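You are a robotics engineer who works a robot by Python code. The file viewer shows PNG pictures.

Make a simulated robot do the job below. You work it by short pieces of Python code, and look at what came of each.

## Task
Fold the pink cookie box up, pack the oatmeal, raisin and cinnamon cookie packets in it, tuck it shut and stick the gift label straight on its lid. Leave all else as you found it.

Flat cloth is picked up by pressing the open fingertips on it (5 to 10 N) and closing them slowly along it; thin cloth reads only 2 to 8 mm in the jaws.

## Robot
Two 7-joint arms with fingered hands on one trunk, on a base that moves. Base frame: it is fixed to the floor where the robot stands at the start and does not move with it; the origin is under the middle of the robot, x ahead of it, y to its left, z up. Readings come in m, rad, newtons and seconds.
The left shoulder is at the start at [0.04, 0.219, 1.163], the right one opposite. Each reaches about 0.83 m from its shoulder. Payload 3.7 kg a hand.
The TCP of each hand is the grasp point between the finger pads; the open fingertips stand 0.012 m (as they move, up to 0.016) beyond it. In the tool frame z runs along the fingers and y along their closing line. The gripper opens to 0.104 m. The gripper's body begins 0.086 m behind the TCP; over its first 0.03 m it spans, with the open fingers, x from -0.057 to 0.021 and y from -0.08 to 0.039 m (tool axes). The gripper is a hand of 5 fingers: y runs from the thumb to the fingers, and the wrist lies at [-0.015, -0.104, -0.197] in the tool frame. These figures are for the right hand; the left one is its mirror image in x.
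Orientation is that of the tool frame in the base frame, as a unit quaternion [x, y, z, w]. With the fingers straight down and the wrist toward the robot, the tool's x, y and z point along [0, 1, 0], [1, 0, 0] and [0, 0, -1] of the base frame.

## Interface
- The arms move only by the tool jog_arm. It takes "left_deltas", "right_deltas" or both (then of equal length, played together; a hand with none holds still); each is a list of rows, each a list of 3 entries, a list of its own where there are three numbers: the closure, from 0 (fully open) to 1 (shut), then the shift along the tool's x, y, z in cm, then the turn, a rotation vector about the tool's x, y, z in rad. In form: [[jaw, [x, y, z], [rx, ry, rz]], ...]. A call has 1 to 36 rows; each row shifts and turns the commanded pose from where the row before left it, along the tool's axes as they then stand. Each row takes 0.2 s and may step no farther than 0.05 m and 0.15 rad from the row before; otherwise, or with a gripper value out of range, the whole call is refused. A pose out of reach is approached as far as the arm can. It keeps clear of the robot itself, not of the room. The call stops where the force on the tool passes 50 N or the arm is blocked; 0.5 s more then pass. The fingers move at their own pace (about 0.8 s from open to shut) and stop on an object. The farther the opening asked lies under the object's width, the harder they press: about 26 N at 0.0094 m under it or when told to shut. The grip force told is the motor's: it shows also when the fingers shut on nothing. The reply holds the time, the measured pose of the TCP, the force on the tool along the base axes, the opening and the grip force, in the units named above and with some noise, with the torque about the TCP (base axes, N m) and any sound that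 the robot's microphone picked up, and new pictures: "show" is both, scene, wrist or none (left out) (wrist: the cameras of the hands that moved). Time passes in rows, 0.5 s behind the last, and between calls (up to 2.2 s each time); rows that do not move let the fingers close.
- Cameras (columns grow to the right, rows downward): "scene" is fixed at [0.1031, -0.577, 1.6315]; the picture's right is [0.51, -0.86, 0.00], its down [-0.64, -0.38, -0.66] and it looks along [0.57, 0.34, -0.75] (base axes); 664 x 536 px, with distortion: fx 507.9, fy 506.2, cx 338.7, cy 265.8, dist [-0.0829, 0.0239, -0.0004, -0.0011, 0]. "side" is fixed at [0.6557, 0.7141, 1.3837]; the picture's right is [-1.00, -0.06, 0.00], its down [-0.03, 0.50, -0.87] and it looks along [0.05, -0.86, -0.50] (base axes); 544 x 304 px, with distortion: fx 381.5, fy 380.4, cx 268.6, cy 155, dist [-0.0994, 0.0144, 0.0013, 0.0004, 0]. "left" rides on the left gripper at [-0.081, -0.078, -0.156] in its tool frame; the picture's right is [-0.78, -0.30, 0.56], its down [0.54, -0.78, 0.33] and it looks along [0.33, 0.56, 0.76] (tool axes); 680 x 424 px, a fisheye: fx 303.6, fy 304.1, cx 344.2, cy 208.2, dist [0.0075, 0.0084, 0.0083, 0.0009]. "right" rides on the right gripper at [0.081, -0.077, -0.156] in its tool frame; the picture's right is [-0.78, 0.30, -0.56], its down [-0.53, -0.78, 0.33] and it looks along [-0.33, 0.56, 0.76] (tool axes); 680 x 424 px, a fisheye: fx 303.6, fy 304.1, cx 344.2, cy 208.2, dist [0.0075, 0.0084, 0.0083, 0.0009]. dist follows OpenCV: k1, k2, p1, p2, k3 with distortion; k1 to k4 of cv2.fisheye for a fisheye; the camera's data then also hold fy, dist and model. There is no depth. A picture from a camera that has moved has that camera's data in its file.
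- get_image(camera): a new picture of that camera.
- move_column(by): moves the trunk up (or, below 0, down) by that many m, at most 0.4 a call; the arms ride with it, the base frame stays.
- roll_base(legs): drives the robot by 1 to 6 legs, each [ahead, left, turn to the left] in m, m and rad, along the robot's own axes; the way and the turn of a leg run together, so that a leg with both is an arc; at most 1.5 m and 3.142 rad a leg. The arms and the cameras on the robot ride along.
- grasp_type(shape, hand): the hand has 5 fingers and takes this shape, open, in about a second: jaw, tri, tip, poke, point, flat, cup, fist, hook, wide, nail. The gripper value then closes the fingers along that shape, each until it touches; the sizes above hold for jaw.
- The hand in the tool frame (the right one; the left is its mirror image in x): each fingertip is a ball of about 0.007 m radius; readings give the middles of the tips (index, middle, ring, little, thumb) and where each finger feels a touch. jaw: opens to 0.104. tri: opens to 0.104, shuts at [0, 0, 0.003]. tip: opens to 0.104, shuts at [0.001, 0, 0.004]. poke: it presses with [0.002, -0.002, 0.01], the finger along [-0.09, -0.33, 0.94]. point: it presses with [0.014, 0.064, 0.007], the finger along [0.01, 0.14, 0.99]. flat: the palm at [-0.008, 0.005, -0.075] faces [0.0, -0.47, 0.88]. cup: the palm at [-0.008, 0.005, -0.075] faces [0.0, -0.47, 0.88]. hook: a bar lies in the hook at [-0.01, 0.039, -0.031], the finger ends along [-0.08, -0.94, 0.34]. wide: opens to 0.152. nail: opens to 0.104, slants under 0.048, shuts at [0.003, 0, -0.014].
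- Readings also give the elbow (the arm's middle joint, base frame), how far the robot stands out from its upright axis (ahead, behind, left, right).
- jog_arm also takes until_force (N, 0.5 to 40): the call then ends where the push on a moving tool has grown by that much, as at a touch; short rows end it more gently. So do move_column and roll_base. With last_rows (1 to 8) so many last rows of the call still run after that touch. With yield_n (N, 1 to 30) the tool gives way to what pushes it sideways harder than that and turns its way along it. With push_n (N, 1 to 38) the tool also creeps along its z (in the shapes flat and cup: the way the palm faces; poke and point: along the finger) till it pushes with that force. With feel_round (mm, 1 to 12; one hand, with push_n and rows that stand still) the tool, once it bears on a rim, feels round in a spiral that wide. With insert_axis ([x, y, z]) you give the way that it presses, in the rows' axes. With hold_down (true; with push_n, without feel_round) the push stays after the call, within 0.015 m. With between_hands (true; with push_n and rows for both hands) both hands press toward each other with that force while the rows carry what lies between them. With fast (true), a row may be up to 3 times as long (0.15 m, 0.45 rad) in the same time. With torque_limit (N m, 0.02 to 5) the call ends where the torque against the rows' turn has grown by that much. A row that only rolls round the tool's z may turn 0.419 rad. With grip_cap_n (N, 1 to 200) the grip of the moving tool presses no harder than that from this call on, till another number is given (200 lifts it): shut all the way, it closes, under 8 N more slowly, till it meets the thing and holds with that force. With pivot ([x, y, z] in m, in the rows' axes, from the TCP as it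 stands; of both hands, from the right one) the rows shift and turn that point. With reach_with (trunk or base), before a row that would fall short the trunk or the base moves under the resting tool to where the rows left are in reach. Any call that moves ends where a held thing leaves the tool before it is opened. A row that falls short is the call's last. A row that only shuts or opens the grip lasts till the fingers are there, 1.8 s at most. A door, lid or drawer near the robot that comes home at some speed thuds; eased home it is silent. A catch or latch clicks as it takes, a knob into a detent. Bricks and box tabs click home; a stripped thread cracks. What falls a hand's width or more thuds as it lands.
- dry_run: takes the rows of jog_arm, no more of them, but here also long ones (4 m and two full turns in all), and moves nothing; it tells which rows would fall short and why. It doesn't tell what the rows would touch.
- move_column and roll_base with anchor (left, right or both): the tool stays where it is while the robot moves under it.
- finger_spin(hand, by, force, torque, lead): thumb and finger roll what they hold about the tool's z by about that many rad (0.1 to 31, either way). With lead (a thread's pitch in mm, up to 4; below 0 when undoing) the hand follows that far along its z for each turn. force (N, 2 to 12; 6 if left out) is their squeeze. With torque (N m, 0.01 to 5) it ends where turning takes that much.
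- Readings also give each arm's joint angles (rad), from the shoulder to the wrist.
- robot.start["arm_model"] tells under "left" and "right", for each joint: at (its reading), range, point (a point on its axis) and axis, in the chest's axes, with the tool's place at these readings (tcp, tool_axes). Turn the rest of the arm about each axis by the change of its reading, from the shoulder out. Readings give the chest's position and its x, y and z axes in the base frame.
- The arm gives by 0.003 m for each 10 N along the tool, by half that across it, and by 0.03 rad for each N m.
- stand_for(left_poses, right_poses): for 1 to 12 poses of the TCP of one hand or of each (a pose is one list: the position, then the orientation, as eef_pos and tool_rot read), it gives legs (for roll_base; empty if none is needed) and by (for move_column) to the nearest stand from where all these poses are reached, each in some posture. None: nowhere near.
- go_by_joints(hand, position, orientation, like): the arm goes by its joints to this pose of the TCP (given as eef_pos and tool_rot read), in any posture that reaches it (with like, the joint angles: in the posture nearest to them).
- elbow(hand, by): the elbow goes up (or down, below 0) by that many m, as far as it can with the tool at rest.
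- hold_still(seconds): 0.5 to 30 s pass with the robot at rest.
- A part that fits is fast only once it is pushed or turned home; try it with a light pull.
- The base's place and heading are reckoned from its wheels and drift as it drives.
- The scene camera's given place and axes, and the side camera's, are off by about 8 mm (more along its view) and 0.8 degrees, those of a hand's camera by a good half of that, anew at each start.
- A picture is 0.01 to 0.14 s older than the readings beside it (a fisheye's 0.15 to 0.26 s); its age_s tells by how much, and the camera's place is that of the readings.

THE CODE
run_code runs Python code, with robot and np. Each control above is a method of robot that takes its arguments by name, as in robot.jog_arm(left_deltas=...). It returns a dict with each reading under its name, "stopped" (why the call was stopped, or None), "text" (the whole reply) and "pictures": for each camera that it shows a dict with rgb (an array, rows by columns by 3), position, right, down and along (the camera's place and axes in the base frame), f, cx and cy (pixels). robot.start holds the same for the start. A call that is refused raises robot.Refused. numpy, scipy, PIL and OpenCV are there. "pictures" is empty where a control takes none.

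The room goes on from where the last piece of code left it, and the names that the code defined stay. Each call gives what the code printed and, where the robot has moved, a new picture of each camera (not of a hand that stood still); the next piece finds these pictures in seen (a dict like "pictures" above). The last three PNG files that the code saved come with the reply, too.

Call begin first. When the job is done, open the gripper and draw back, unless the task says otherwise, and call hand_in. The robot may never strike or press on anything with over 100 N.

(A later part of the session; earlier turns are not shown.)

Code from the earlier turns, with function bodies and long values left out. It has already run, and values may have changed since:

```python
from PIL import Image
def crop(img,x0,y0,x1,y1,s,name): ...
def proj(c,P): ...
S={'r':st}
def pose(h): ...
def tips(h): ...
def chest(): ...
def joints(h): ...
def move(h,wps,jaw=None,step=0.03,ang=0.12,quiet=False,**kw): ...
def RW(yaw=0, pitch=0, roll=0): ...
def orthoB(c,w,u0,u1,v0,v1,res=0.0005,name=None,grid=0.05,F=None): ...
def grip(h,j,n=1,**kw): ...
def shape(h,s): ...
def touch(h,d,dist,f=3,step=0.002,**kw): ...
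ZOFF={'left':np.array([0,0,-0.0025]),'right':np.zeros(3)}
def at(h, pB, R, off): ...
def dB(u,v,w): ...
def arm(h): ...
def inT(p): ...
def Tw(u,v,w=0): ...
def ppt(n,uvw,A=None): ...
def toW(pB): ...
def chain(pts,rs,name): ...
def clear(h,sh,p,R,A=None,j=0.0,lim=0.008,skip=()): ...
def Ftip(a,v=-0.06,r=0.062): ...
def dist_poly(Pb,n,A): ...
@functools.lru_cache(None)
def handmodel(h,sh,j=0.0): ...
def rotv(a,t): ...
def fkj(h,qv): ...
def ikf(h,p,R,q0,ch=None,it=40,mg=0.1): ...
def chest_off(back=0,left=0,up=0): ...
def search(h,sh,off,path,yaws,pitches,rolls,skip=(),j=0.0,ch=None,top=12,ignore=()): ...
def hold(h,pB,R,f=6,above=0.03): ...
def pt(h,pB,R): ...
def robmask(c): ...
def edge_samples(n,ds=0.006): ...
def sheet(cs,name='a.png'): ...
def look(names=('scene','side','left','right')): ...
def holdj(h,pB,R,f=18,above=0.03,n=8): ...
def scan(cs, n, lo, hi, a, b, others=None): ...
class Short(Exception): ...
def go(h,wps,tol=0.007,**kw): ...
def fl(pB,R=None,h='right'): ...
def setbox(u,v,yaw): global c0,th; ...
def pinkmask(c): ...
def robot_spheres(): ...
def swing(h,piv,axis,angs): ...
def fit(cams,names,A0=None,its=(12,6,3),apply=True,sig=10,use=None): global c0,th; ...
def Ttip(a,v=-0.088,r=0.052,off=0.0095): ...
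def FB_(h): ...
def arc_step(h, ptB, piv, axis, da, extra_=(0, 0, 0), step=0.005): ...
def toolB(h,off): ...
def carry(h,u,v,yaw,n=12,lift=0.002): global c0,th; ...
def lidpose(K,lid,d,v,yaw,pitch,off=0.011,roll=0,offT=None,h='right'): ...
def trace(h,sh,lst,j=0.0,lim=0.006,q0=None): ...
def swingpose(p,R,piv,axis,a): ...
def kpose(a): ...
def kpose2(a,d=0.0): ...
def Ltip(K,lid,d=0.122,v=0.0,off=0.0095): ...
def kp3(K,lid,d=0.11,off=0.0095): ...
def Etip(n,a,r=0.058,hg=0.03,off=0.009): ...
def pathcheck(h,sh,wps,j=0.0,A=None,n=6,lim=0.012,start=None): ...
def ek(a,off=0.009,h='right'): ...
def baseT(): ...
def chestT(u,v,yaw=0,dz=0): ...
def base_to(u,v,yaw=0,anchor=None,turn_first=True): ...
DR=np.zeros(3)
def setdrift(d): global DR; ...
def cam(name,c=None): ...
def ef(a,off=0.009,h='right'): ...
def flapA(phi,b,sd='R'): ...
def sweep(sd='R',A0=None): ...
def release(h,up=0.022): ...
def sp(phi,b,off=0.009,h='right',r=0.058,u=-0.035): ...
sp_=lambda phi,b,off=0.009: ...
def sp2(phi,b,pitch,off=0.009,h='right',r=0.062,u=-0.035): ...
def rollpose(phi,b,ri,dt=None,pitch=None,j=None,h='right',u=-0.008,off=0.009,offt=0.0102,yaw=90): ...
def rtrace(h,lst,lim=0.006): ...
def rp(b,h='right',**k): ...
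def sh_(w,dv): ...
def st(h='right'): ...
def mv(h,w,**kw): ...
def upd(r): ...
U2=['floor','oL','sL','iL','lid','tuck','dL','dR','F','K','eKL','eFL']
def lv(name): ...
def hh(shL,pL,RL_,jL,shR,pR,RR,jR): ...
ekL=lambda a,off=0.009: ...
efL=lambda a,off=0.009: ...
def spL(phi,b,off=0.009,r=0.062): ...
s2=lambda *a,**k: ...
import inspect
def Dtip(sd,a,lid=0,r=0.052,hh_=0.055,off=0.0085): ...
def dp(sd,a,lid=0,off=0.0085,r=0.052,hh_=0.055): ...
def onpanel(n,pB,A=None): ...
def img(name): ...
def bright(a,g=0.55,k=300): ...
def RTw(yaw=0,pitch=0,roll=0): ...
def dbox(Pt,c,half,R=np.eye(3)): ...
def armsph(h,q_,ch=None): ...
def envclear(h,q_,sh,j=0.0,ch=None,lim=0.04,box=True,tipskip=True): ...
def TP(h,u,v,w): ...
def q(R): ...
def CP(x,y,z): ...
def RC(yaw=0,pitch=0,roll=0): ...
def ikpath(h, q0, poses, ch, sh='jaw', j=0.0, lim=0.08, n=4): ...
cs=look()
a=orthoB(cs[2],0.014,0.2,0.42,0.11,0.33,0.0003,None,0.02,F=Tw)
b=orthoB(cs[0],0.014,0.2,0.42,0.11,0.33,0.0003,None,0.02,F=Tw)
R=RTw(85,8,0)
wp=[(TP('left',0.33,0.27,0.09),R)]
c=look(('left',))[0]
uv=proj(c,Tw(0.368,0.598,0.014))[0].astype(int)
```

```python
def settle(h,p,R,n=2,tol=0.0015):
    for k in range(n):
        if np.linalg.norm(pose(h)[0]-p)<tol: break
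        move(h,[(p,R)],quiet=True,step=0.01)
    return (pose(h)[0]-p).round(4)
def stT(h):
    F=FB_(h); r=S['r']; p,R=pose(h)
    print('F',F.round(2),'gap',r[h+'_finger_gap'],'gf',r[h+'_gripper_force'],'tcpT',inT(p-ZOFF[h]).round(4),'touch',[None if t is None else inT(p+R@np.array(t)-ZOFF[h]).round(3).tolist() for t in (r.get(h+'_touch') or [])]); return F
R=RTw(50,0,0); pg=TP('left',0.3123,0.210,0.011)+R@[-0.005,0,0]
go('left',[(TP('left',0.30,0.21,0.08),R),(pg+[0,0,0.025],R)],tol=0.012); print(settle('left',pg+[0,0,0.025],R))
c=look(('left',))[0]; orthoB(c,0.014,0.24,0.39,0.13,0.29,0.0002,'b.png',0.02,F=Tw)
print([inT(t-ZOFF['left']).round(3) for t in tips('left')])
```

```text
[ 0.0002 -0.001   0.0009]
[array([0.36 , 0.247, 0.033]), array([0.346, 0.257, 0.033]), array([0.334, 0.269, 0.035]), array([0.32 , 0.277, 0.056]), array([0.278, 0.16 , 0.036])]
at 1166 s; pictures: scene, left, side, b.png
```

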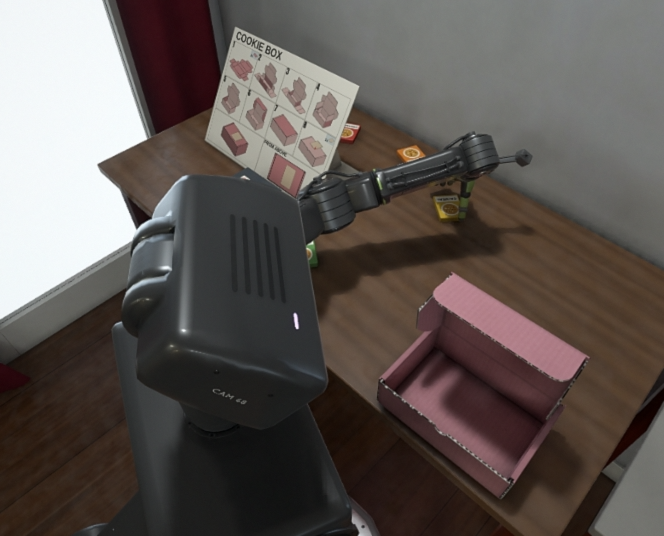

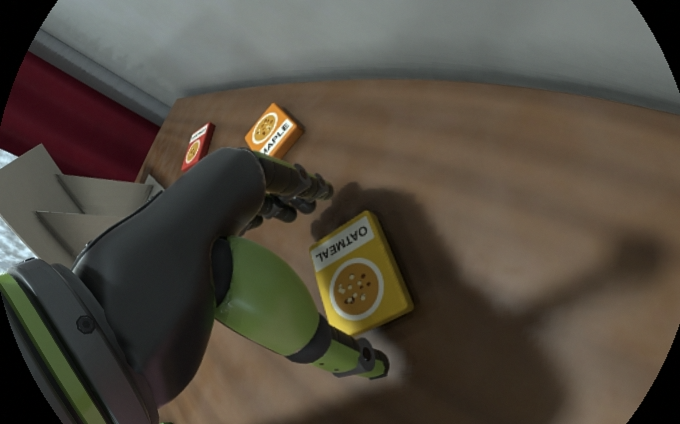

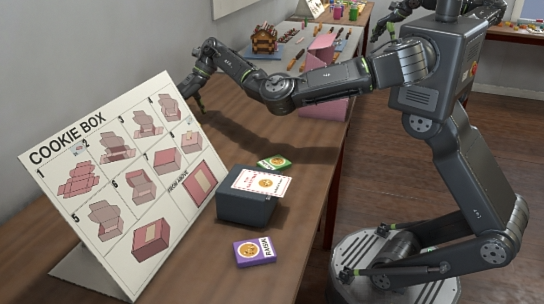

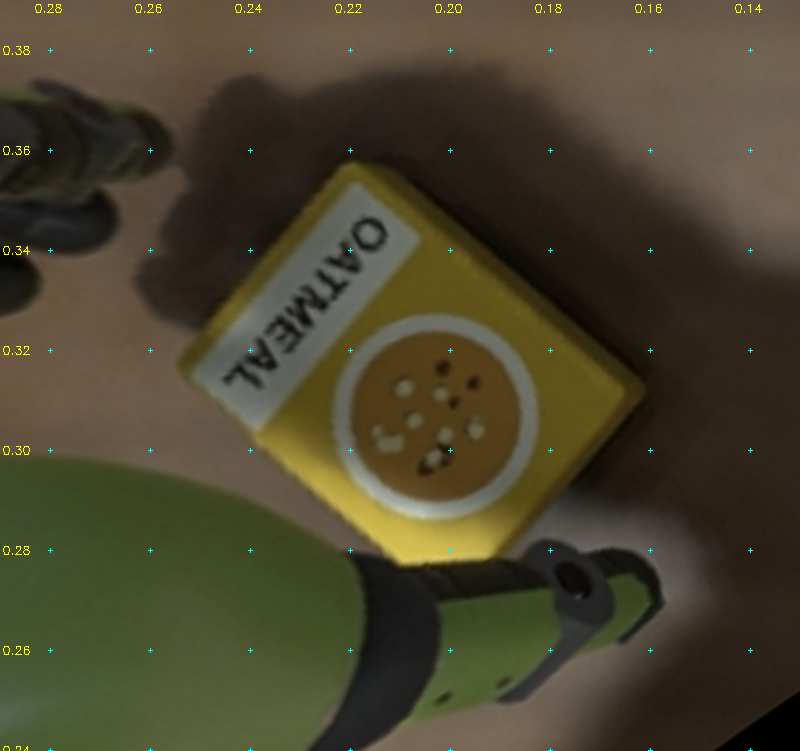

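```python
touch('left',[0,0,-1],0.032,2,quiet=True); stT('left')
move('left',[(pose('left')[0]+[0,0,0.003],None)],quiet=True); stT('left')
grip('left',0.2,1); grip('left',0.45,3,grip_cap_n=9); stT('left'); print(S['r']['left_fingertips'])
move('left',[(pose('left')[0]+[0,0,0.04],None)],quiet=True,step=0.008); stT('left')
```

```text
!! stopped in row 16 (left hand): the force on the tool changed by as much as was asked; the commanded pose now lies on the row's line, as far along as the tool got
F [-0.6  -0.23  1.65] gap 0.0977 gf 0.1 tcpT [0.3179 0.207  0.0083] touch [None, [0.351, 0.26, -0.003], None, None, None]
F [ 0.36 -0.06  0.1 ] gap 0.0977 gf 0.1 tcpT [0.3168 0.2065 0.0106] touch []
F [ 0.15 -0.2   0.14] gap 0.0719 gf 9.5 tcpT [0.3169 0.2064 0.0105] touch [[0.345, 0.231, 0.007], [0.331, 0.242, 0.007], [0.318, 0.252, 0.011], None, [0.293, 0.178, 0.007]]
[[-0.0058, 0.042, 0.0042], [0.0106, 0.0433, 0.0035], [0.0276, 0.0428, 0.0011], [0.0429, 0.0398, -0.0116], [-0.0003, -0.0436, 0.0028]]
F [-0.17  0.49 -0.32] gap 0.0719 gf 8.9 tcpT [0.3186 0.206  0.052 ] touch [[0.346, 0.231, 0.048], [0.333, 0.242, 0.048], [0.321, 0.253, 0.051], None, [0.293, 0.177, 0.048]]
at 1179 s; pictures: scene, left, side
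```

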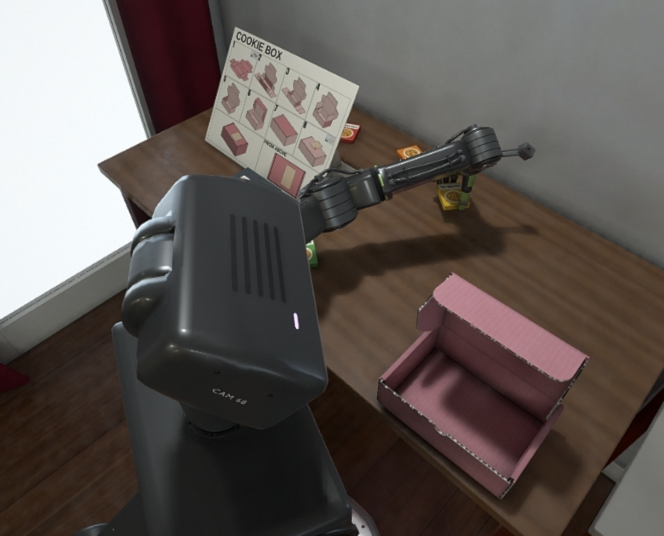

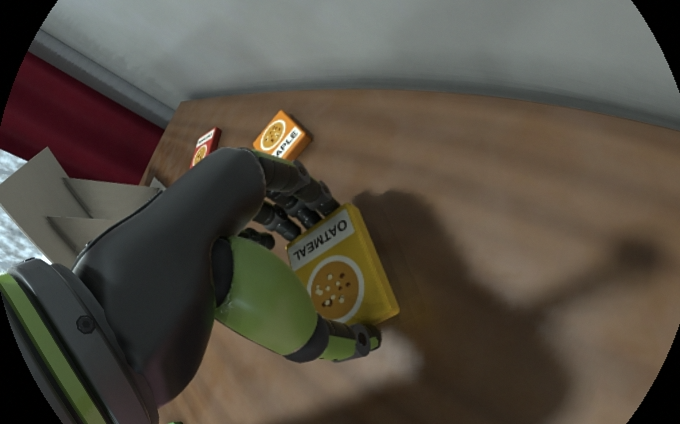

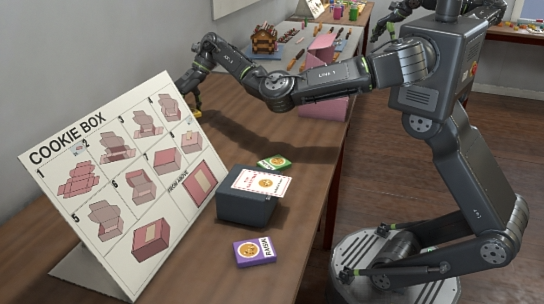

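```python
wp=[(TP('left',0.28,0.2,0.12),RTw(45,0,0)),(TP('left',0.10,0.2,0.135),RTw(0,0,0))]
for o in ikpath('left',joints('left'),wp,chest(),j=0.3): print(o)
go('left',wp,tol=0.012)
base_to(-0.80,0.04,-22)
R=RW(0,0,0)
def placepath(h,v,R=None,u=-0.008):
    R=RW(0,0,0) if R is None else R
    return [(at(h,(-0.17,v,0.115),R,(0,0,0)),R),(at(h,(-0.014,v,0.102),R,(0,0,0)),R),(at(h,(u,v,0.05),R,(0,0,0)),R),(at(h,(u,v,0.022),R,(0,0,0)),R)]
for bp in ((-0.62,-0.25,0),(-0.62,-0.15,-10),(-0.66,-0.2,-10)):
    ch=chestT(*bp); print(bp)
    for o in ikpath('left',joints('left'),placepath('left',-0.067),ch,j=0.3,lim=0.025): print('  ',o)
    print(envclear('right',joints('right'),'jaw',0,ch,0.15))
```

```text
(0.0001, array([ 1.23,  0.71, -0.78,  1.29,  0.43, -1.91,  1.28]), {})
(0.0002, array([ 1.01,  1.32, -0.71,  2.21,  1.05, -1.65,  1.12]), {})
   > left_touch: [[-0.0069, 0.0374, 0.0033], [0.012, 0.0378, 0.0029], [0.0281, 0.037, -0.0002], -, [-0.0013, -0.0375, 0.0029]]
base [ -0.793   0.034 -22.045] None
(-0.62, -0.25, 0)
   (0.0005, array([ 1.45,  0.59, -1.28,  2.38,  1.  , -1.9 ,  1.63]), {})
   (0.0, array([ 1.44,  0.55, -1.32,  1.82,  0.9 , -1.56,  1.22]), {'F': ('t2', 23), 'dR': ('palm0', 22), 'tuck': ('palm0', 23)})
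   (0.0003, array([ 1.36,  0.56, -1.38,  1.8 ,  0.8 , -1.48,  1.24]), {'F': ('t1', 18), 'dR': ('palm0', 22)})
   (0.0001, array([ 1.31,  0.56, -1.41,  1.79,  0.75, -1.43,  1.26]), {'F': ('t1', 17), 'dR': ('palm0', 22)})
{}
(-0.62, -0.15, -10)
   (0.0003, array([ 1.65,  0.42, -1.48,  2.29,  1.12, -1.91,  1.97]), {})
   (0.0, array([ 1.61,  0.5 , -1.54,  1.82,  0.98, -1.58,  1.51]), {'F': ('t2', 23), 'dR': ('palm0', 22), 'tuck': ('palm0', 23)})
   (0.0003, array([ 1.53,  0.5 , -1.6 ,  1.79,  0.88, -1.5 ,  1.54]), {'F': ('t1', 18), 'dR': ('palm0', 22)})
   (0.0001, array([ 1.48,  0.5 , -1.63,  1.78,  0.83, -1.46,  1.56]), {'F': ('t1', 17), 'dR': ('palm0', 22)})
{}
(-0.66, -0.2, -10)
   (0.0002, array([ 1.51,  0.63, -1.34,  2.3 ,  1.01, -1.9 ,  1.71]), {})
   (0.0, array([ 1.49,  0.62, -1.38,  1.75,  0.91, -1.56,  1.29]), {'F': ('t2', 23), 'dR': ('palm0', 22), 'tuck': ('palm0', 23)})
   (0.0003, array([ 1.4 ,  0.62, -1.43,  1.73,  0.82, -1.47,  1.32]), {'F': ('t1', 18), 'dR': ('palm0', 22)})
   (0.0001, array([ 1.36,  0.61, -1.46,  1.72,  0.77, -1.43,  1.34]), {'F': ('t1', 17), 'dR': ('palm0', 22)})
{}
at 1185 s; pictures: scene, right, left, side
```

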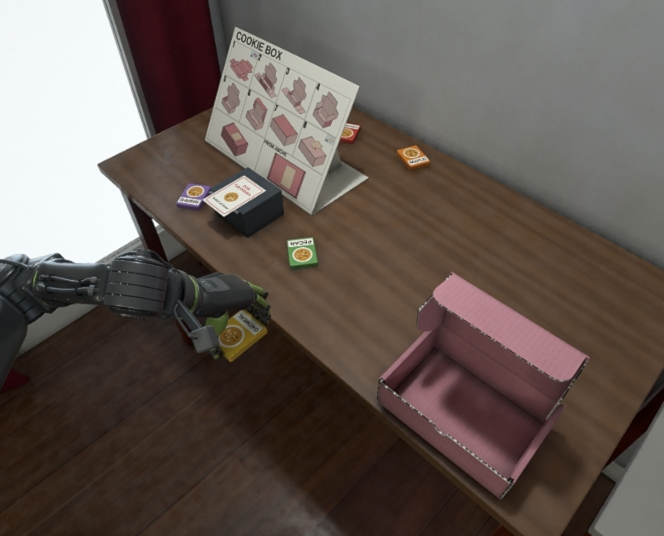

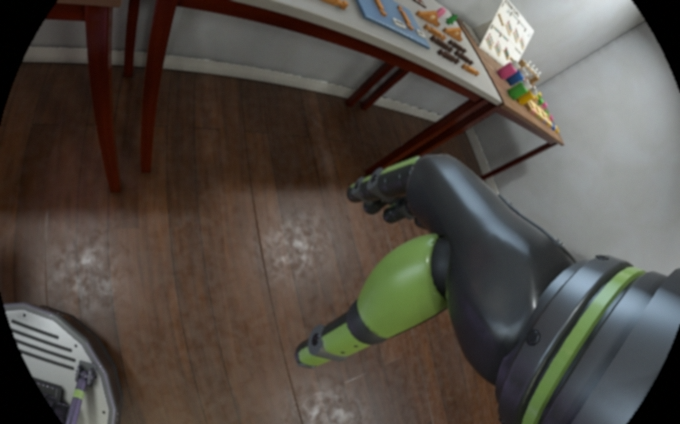

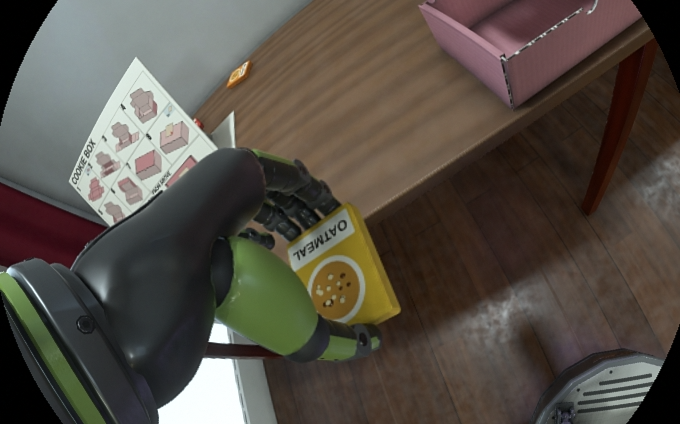

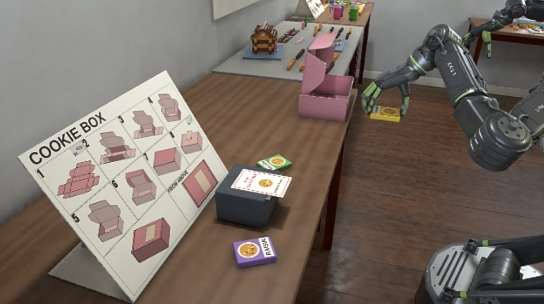

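```python
base_to(-0.69,-0.26,-4)
pp_=placepath('left',-0.067)
for o in ikpath('left',joints('left'),pp_,chest(),j=0.3,lim=0.025): print('  ',o)
go('left',pp_[:1],tol=0.012)
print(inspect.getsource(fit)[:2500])
cs=look(); fit(cs[:2],['u','v','yaw'],use=U2); fit(cs[2:3],['u','v'],apply=False,use=U2); sheet(cs)
```

```text
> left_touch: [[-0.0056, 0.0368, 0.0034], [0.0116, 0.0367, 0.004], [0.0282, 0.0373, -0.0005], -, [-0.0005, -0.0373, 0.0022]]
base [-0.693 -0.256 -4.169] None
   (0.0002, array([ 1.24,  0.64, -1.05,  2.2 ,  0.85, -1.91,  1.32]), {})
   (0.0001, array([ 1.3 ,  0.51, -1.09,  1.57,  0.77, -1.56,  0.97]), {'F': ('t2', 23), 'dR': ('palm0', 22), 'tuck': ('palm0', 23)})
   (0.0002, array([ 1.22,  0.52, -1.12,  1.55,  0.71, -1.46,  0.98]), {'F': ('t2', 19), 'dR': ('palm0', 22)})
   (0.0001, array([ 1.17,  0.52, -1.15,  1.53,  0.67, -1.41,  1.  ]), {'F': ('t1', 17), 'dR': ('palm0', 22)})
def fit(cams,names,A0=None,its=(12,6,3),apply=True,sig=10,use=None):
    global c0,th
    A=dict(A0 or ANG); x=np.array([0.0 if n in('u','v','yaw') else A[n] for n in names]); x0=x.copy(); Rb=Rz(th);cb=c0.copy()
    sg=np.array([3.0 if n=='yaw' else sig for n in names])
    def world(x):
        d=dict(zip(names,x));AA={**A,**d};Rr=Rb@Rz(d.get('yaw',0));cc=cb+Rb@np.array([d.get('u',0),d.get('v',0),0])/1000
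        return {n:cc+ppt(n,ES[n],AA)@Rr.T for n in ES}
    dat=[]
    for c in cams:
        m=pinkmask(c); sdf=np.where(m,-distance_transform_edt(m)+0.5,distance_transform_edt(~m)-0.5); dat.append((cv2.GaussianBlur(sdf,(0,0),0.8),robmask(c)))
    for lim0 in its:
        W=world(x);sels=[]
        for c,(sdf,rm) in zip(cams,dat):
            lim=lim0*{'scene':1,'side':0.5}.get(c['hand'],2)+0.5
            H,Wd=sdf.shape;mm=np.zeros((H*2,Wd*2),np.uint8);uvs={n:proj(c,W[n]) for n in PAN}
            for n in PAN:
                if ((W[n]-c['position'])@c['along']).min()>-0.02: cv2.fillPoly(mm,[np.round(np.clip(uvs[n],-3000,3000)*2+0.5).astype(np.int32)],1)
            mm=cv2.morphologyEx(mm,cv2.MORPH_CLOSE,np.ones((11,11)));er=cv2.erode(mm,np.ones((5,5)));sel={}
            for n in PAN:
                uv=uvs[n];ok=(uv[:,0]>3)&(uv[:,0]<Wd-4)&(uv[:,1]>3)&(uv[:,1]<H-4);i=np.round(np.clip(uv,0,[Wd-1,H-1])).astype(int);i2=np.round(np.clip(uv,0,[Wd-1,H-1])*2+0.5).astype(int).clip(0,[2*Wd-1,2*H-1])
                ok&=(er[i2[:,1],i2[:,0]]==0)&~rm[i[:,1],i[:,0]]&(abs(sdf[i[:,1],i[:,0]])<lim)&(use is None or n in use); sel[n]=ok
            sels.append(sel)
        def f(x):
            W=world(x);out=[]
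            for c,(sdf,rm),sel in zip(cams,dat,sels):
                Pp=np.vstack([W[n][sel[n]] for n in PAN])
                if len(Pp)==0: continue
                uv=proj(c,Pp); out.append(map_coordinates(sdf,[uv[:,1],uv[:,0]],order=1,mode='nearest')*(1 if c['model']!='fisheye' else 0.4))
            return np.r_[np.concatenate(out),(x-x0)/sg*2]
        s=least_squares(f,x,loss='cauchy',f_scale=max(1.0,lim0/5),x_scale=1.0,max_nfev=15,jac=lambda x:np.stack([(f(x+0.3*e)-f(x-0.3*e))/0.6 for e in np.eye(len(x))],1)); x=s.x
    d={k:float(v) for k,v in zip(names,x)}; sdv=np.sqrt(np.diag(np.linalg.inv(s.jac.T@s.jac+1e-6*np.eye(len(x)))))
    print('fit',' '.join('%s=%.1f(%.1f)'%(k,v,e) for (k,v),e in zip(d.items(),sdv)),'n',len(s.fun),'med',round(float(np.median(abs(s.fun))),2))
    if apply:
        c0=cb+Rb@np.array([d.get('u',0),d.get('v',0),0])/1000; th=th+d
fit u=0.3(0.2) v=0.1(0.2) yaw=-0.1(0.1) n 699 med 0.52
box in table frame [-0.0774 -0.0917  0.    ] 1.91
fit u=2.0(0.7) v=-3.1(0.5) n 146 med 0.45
at 1191 s; pictures: scene, right, left, side, a.png
```

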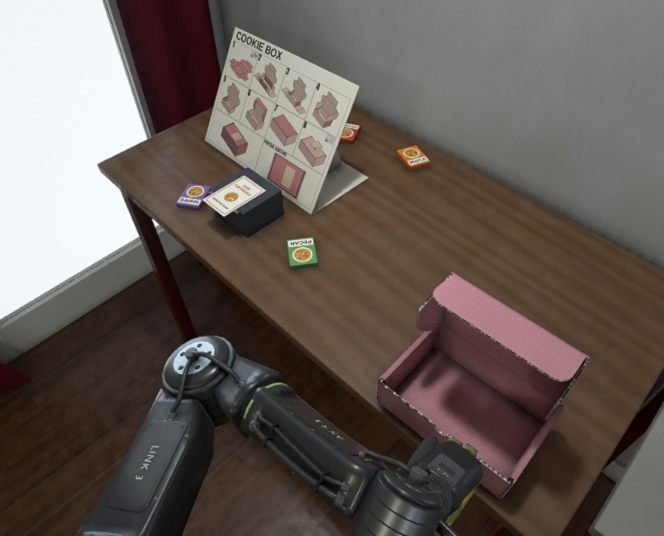

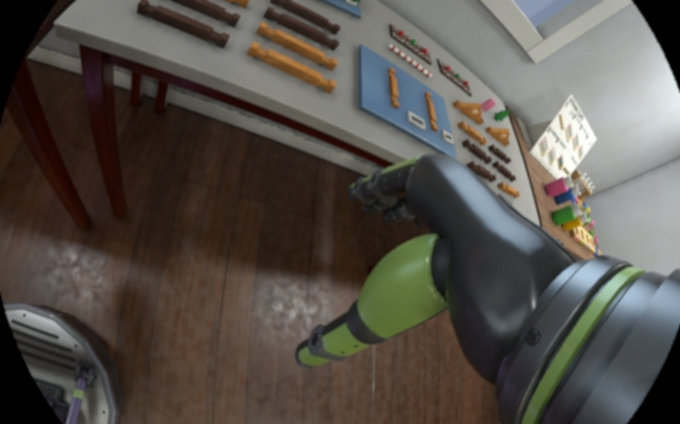

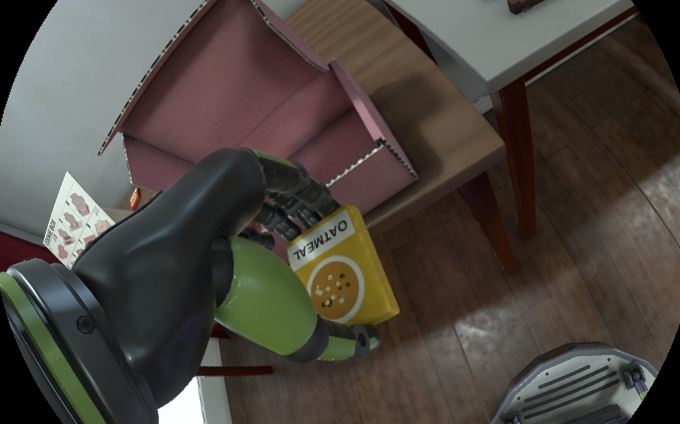

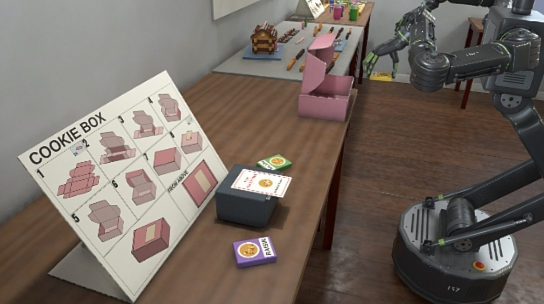

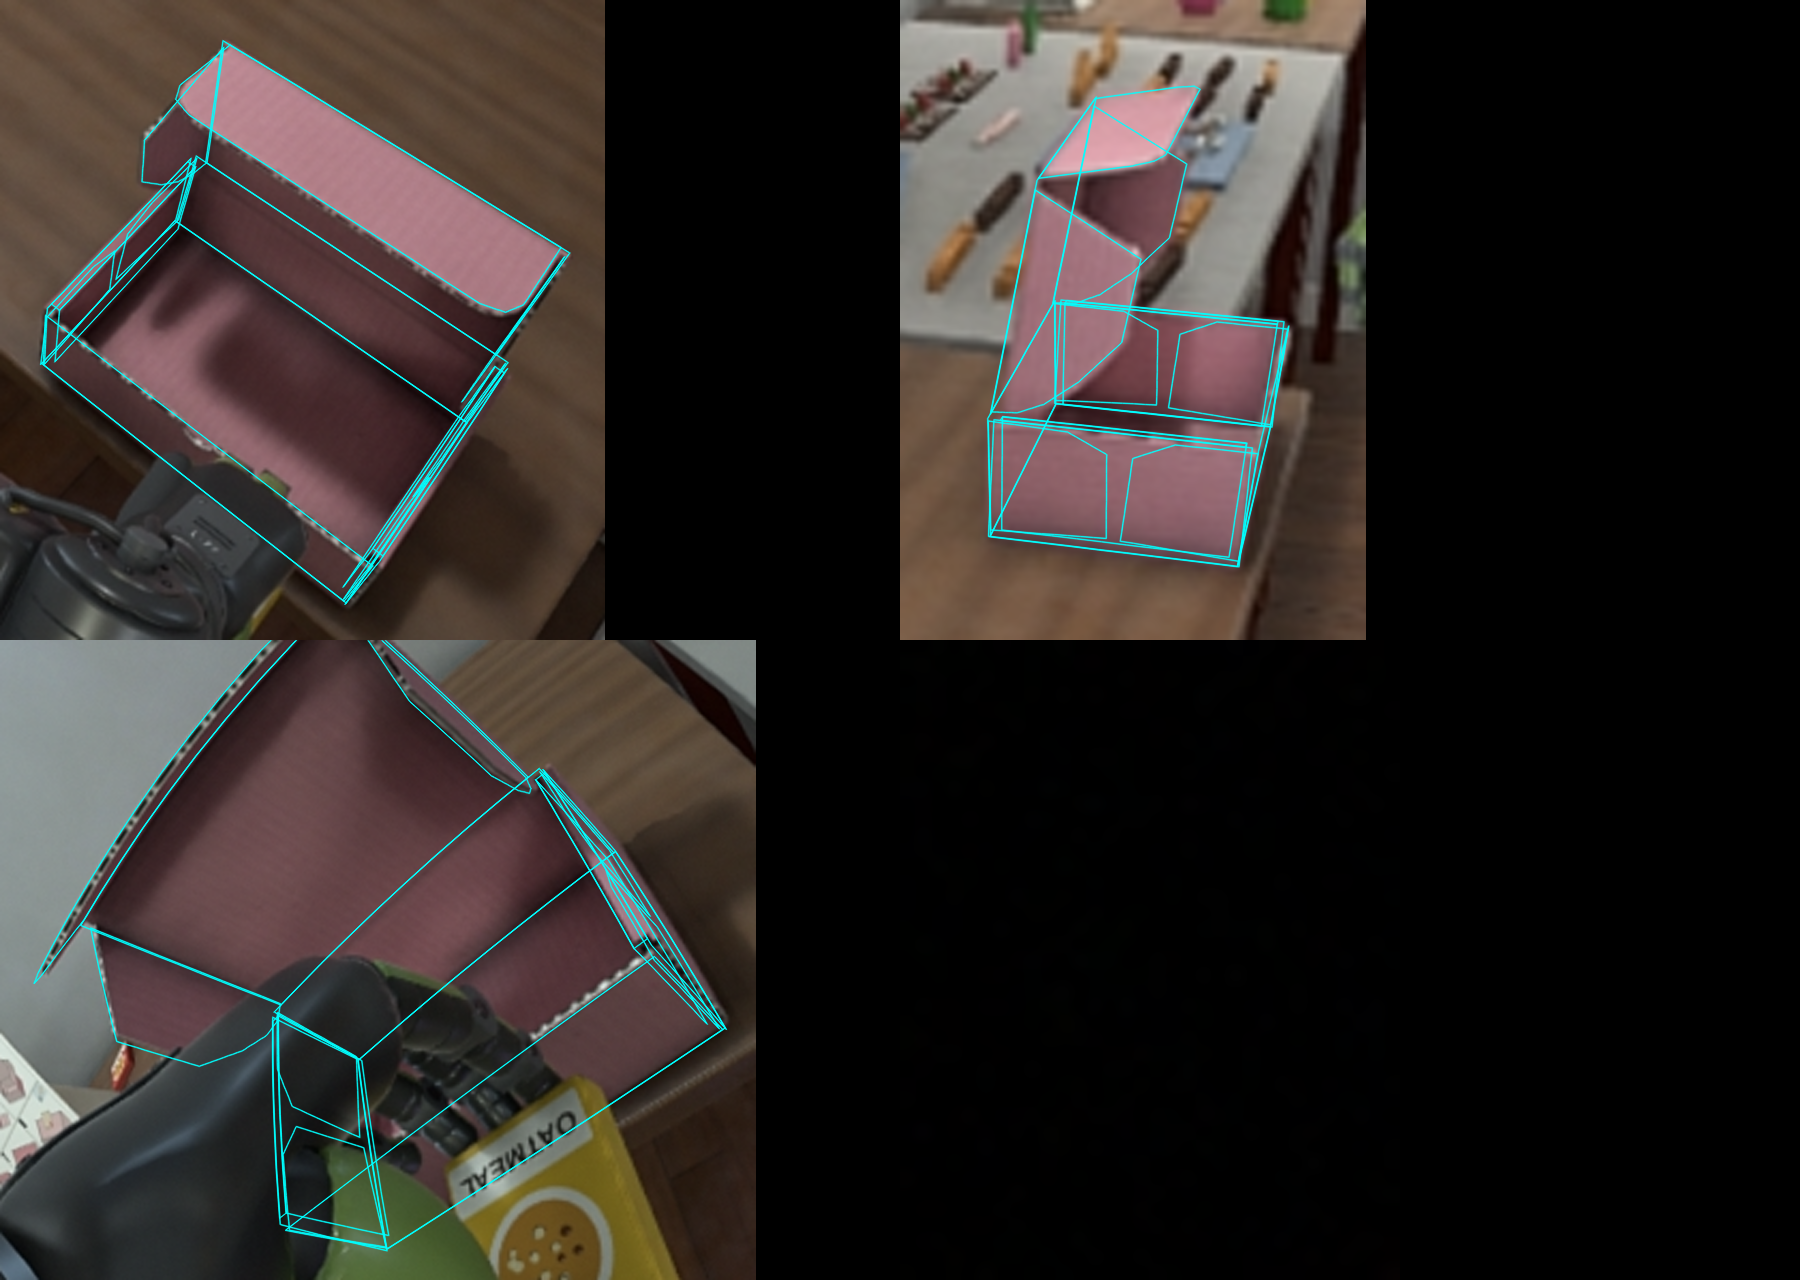

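```python
setdrift(DR+dB(0.002,-0.003,0))
pp_=placepath('left',-0.067)
go('left',pp_[1:],tol=0.01,step=0.02); print(settle('left',*pp_[-1])); st('left')
touch('left',[0,0,-1],0.016,1.5,quiet=True); st('left')
move('left',[(pose('left')[0]+[0,0,0.0015],None)],quiet=True)
grip('left',0.28,1); grip('left',0.19,2); st('left')
go('left',[pp_[2],pp_[1],pp_[0]],tol=0.012,step=0.02)
cs=look(); fit(cs[:2],['u','v','yaw','lid'],use=U2)
```

```text
[ 0.0015 -0.0012  0.0002]
F [ 0.2  0.1 -0.4] gap 0.071 gf 9.2 tcp [-0.0063 -0.0679  0.0223] touch [[0.03, -0.074, 0.019], [0.03, -0.057, 0.018], [0.031, -0.041, 0.023], None, [-0.044, -0.067, 0.019]]
  !! stopped in row 6 (left hand): the force on the tool changed by as much as was asked; the commanded pose now lies on the row's line, as far along as the tool got
F [ 0.3 -0.5  0.3] gap 0.0704 gf 8.9 tcp [-0.007  -0.0671  0.012 ] touch [[0.03, -0.074, 0.009], [0.03, -0.056, 0.007], [0.03, -0.039, 0.011], None, [-0.045, -0.068, 0.009]]
F [-0.2  0.1 -0.1] gap 0.0848 gf 0.1 tcp [-0.0073 -0.0671  0.0134] touch []
fit u=0.2(0.3) v=0.2(0.2) yaw=0.1(0.1) lid=12.1(0.1) n 684 med 0.5
box in table frame [-0.0772 -0.0915  0.    ] 1.97
at 1205 s; pictures: scene, left, side
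```

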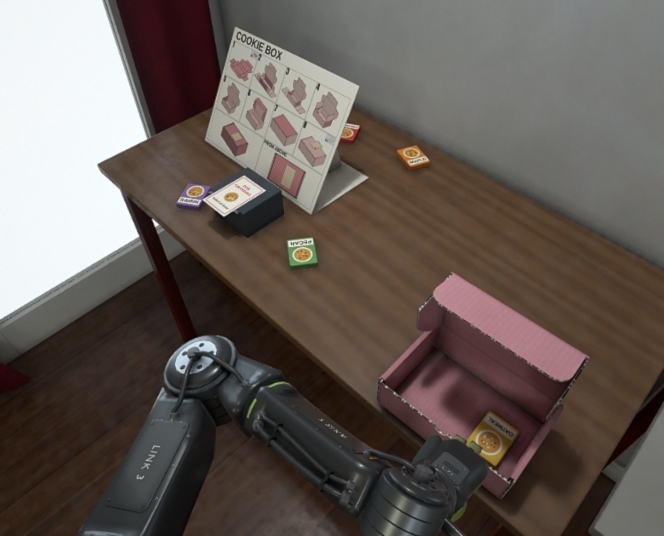

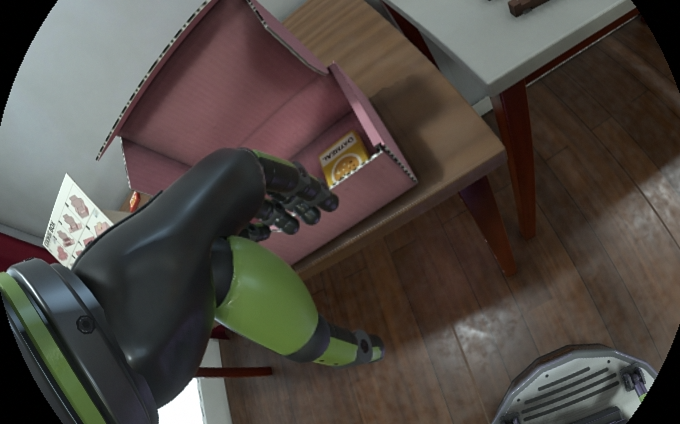

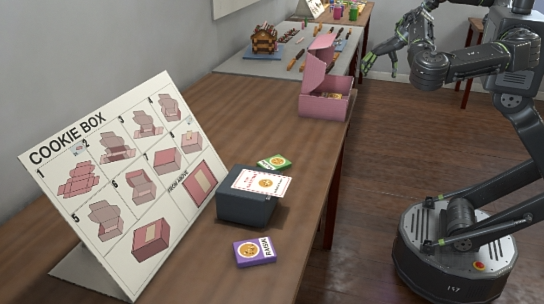

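```python
grip('left',0.0)
base_to(-0.78,-0.26,-4)
base_to(-0.78,0.36,10,turn_first=False)
R=RTw(34.5,0,0); wp=[(TP('left',-0.2,0.66,0.14),RTw(25,0,0)),(TP('left',-0.085,0.672,0.07),R)]
for bp in ((-0.62,0.36,10),(-0.66,0.40,10)):
    ch=chestT(*bp); print(bp, envclear('left',joints('left'),'jaw',0,ch,0.1), envclear('right',joints('right'),'jaw',0,ch,0.15))
    for o in ikpath('left',joints('left'),wp+[(TP('left',-0.071,0.675,0.011),R)],ch): print(o)
```

```text
base [-0.778 -0.259 -3.596] None
base [-0.773  0.334 10.27 ] None
(-0.62, 0.36, 10) {'disp': ('i2', 78), 'label': ('i2', 52)} {'F': ('m2', 67), 'K': ('i2', 136), 'lid': ('i0', 106), 'tuck': ('i0', 55), 'oL': ('i2', 60), 'iL': ('i2', 58), 'dL': ('i0', 40)}
(0.0, array([ 1.39,  0.92, -1.12,  2.13,  0.99, -1.76,  1.29]), {'disp': ('i2', 79), 'label': ('i2', 59)})
(0.0, array([ 1.33,  0.68, -1.24,  1.65,  0.76, -1.59,  1.29]), {'disp': ('t1', 72), 'label': ('t1', 72)})
(0.0, array([ 1.24,  0.65, -1.29,  1.56,  0.69, -1.47,  1.31]), {'disp': ('t0', 60), 'label': ('cam', 69), 'table': ('i0', 40)})
(-0.66, 0.4, 10) {'label': ('i2', 95)} {'F': ('m2', 59), 'lid': ('m0', 147), 'tuck': ('r0', 94), 'oL': ('m2', 57), 'iL': ('m2', 58), 'dL': ('m1', 77)}
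(0.0, array([ 1.43,  0.74, -1.17,  1.99,  0.93, -1.78,  1.32]), {})
(0.0001, array([ 1.37,  0.5 , -1.28,  1.46,  0.74, -1.57,  1.29]), {'disp': ('t1', 72), 'label': ('t1', 72)})
(0.0, array([ 1.28,  0.47, -1.32,  1.36,  0.68, -1.45,  1.3 ]), {'disp': ('t0', 60), 'label': ('cam', 69), 'table': ('i0', 40)})
at 1212 s; pictures: scene, right, left, side
```

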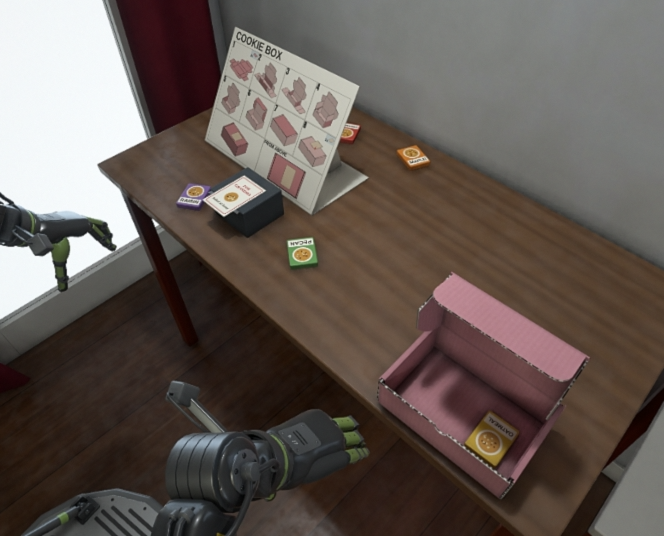

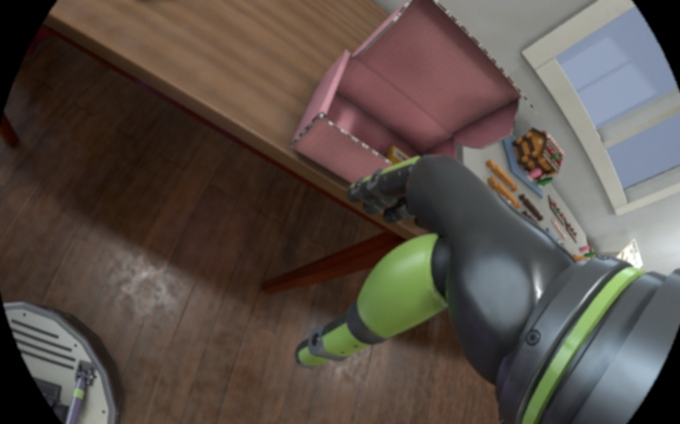

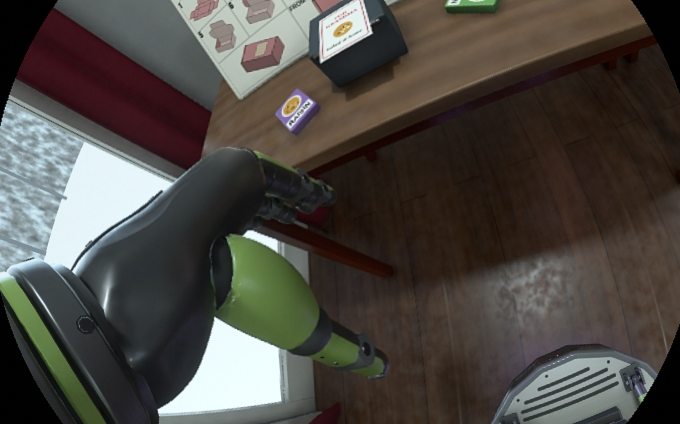

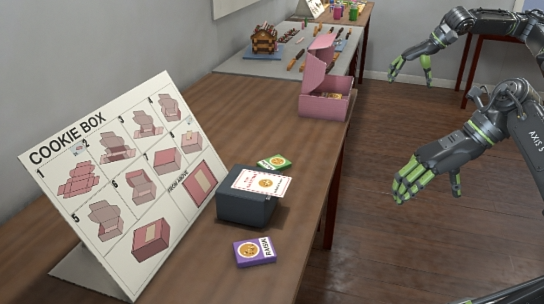

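```python
base_to(-0.665,0.43,4)
print(envclear('right',joints('right'),'jaw',0,None,0.15))
for o in ikpath('left',joints('left'),wp+[(TP('left',-0.071,0.675,0.011),R)],chest()): print(o)
go('left',wp,tol=0.012)
cs=look()
a=orthoB(cs[2],0.014,-0.16,0.06,0.5,0.76,0.0003,None,0.02,F=Tw); b=orthoB(cs[0],0.014,-0.16,0.06,0.5,0.76,0.0003,None,0.02,F=Tw)
Image.fromarray(np.hstack([a,b])).save('b.png')
```

```text
base [-0.664  0.433  3.795] None
{'F': ('i2', 73), 'tuck': ('i0', 130), 'oL': ('i2', 74), 'iL': ('i2', 77), 'dL': ('i1', 119)}
(0.0, array([ 1.42,  0.8 , -1.16,  2.07,  0.95, -1.86,  1.42]), {'label': ('i2', 78)})
(0.0, array([ 1.35,  0.6 , -1.27,  1.56,  0.74, -1.64,  1.37]), {'disp': ('t1', 72), 'label': ('t1', 72)})
(0.0, array([ 1.27,  0.57, -1.31,  1.47,  0.67, -1.52,  1.39]), {'disp': ('t0', 60), 'label': ('cam', 69), 'table': ('i0', 40)})
at 1217 s; pictures: scene, right, left, side, b.png
```

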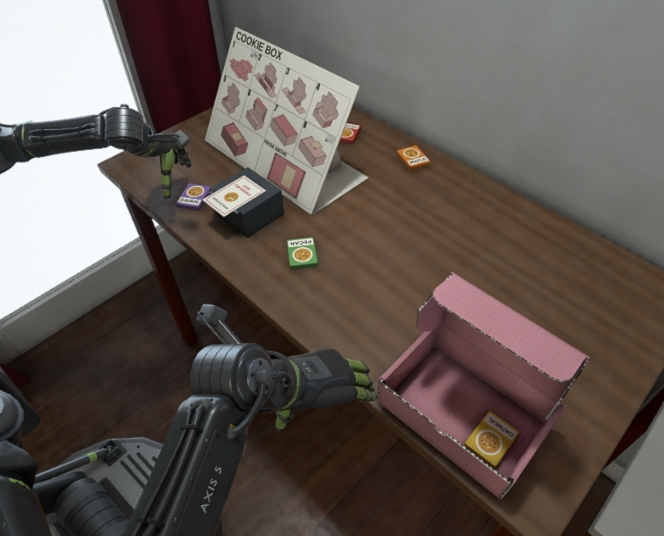

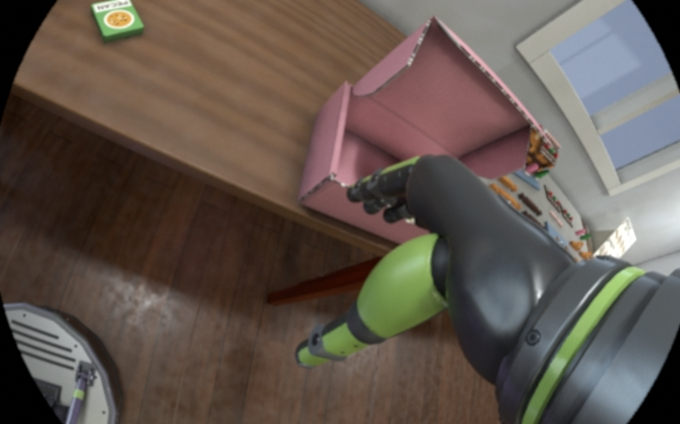

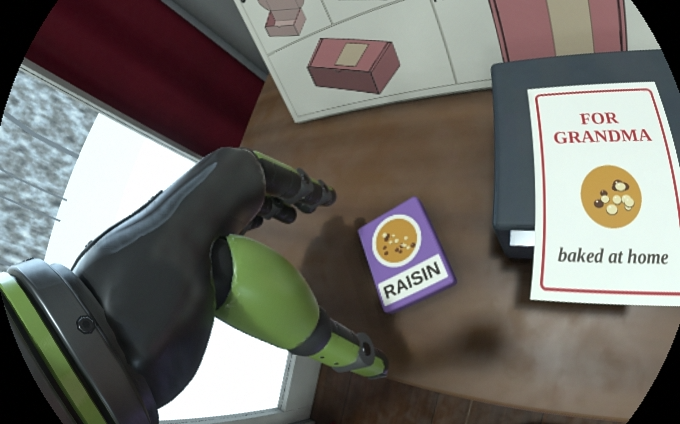

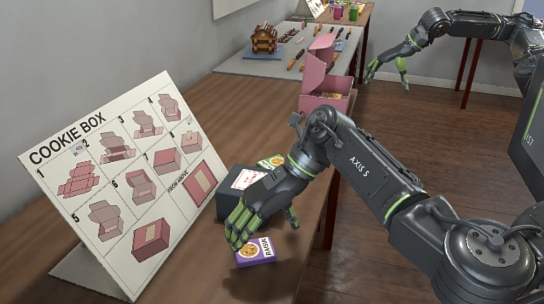

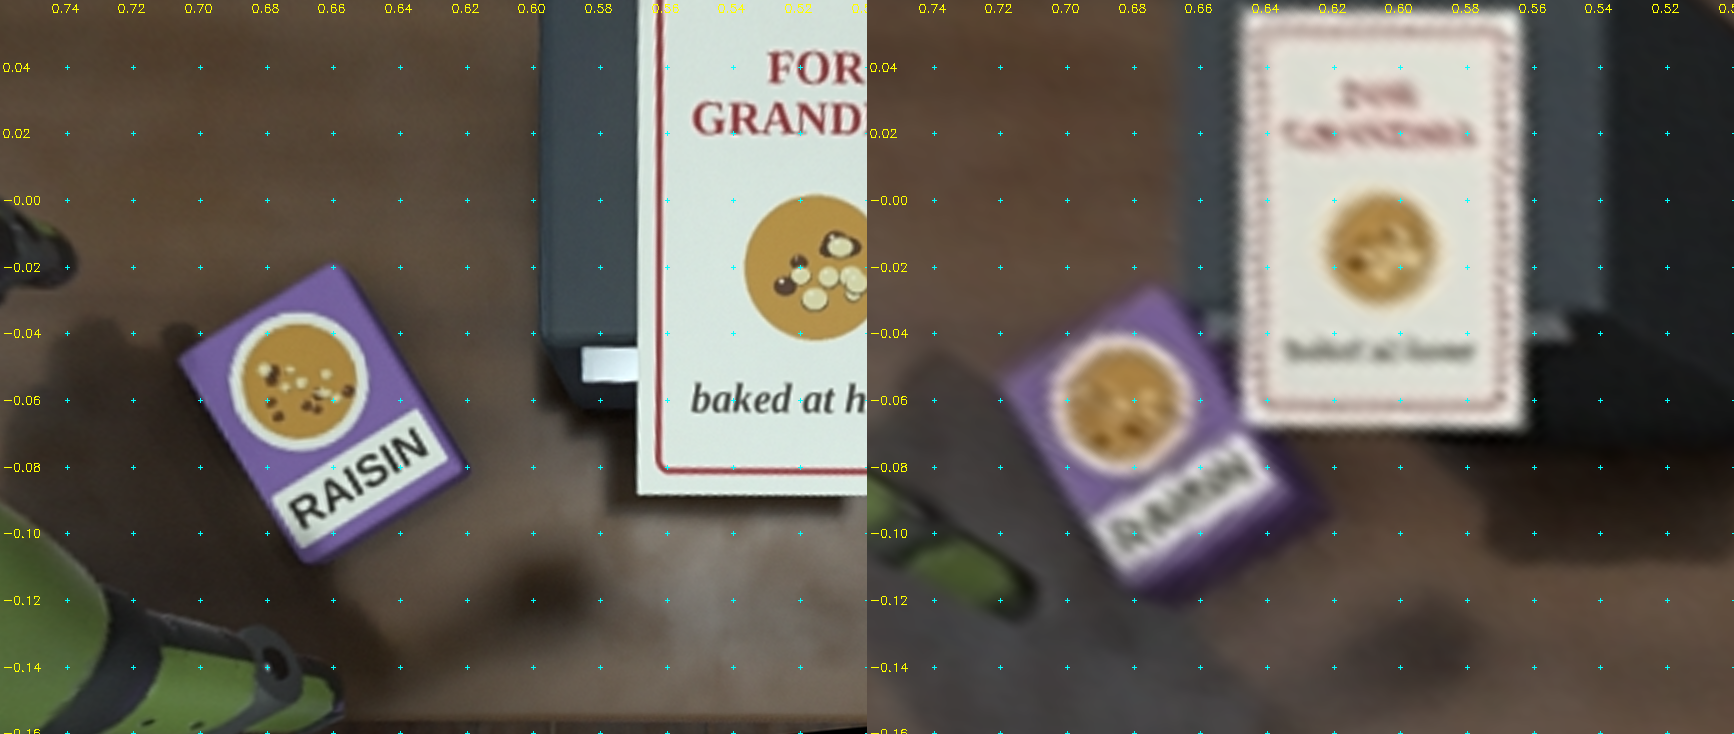

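```python
LV=[cs[2]]
def pick(h,u,v,R,xo):
    pg=TP(h,u,v,0.011)+R@[xo,0,0]
    go(h,[(pg+[0,0,0.022],R)],tol=0.012); print(settle(h,pg+[0,0,0.022],R))
    touch(h,[0,0,-1],0.03,2,quiet=True); stT(h)
    if inT(pose(h)[0]-ZOFF[h])[2]>0.017: raise Short('landed high')
    move(h,[(pose(h)[0]+[0,0,0.003],None)],quiet=True)
    grip(h,0.2,1); grip(h,0.45,3,grip_cap_n=9); stT(h)
    move(h,[(pose(h)[0]+[0,0,0.04],None)],quiet=True,step=0.008); stT(h)
R=RTw(31.8,0,0); pick('left',-0.064,0.664,R,-0.005)
LV.append(look(('left',))[0])
go('left',[(TP('left',-0.08,0.66,0.13),RTw(25,0,0))],tol=0.012); LV.append(look(('left',))[0])
go('left',[(TP('left',-0.13,0.60,0.15),RTw(5,0,0))],tol=0.012); LV.append(look(('left',))[0])
Image.fromarray(np.vstack([np.hstack([LV[0]['rgb'],LV[1]['rgb']]),np.hstack([LV[2]['rgb'],LV[3]['rgb']])])).save('b.png')
```

```text
[-0.0007 -0.0002 -0.0007]
  !! stopped in row 15 (left hand): the force on the tool changed by as much as was asked; the commanded pose now lies on the row's line, as far along as the tool got
F [0.3  0.19 1.05] gap 0.1028 gf 0.1 tcpT [-0.06    0.6596  0.0072] touch [None, [-0.012, 0.701, -0.003], None, None, None]
F [-0.1   0.08  0.29] gap 0.0792 gf 9.3 tcpT [-0.0598  0.6607  0.0111] touch [None, [-0.032, 0.69, 0.007], [-0.041, 0.704, 0.01], None, [-0.091, 0.642, 0.007]]
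F [0.12 0.15 0.11] gap 0.0792 gf 8.8 tcpT [-0.0602  0.6623  0.0519] touch [None, [-0.033, 0.692, 0.049], [-0.042, 0.705, 0.052], None, [-0.091, 0.643, 0.048]]
at 1233 s; pictures: scene, left, side, b.png
```

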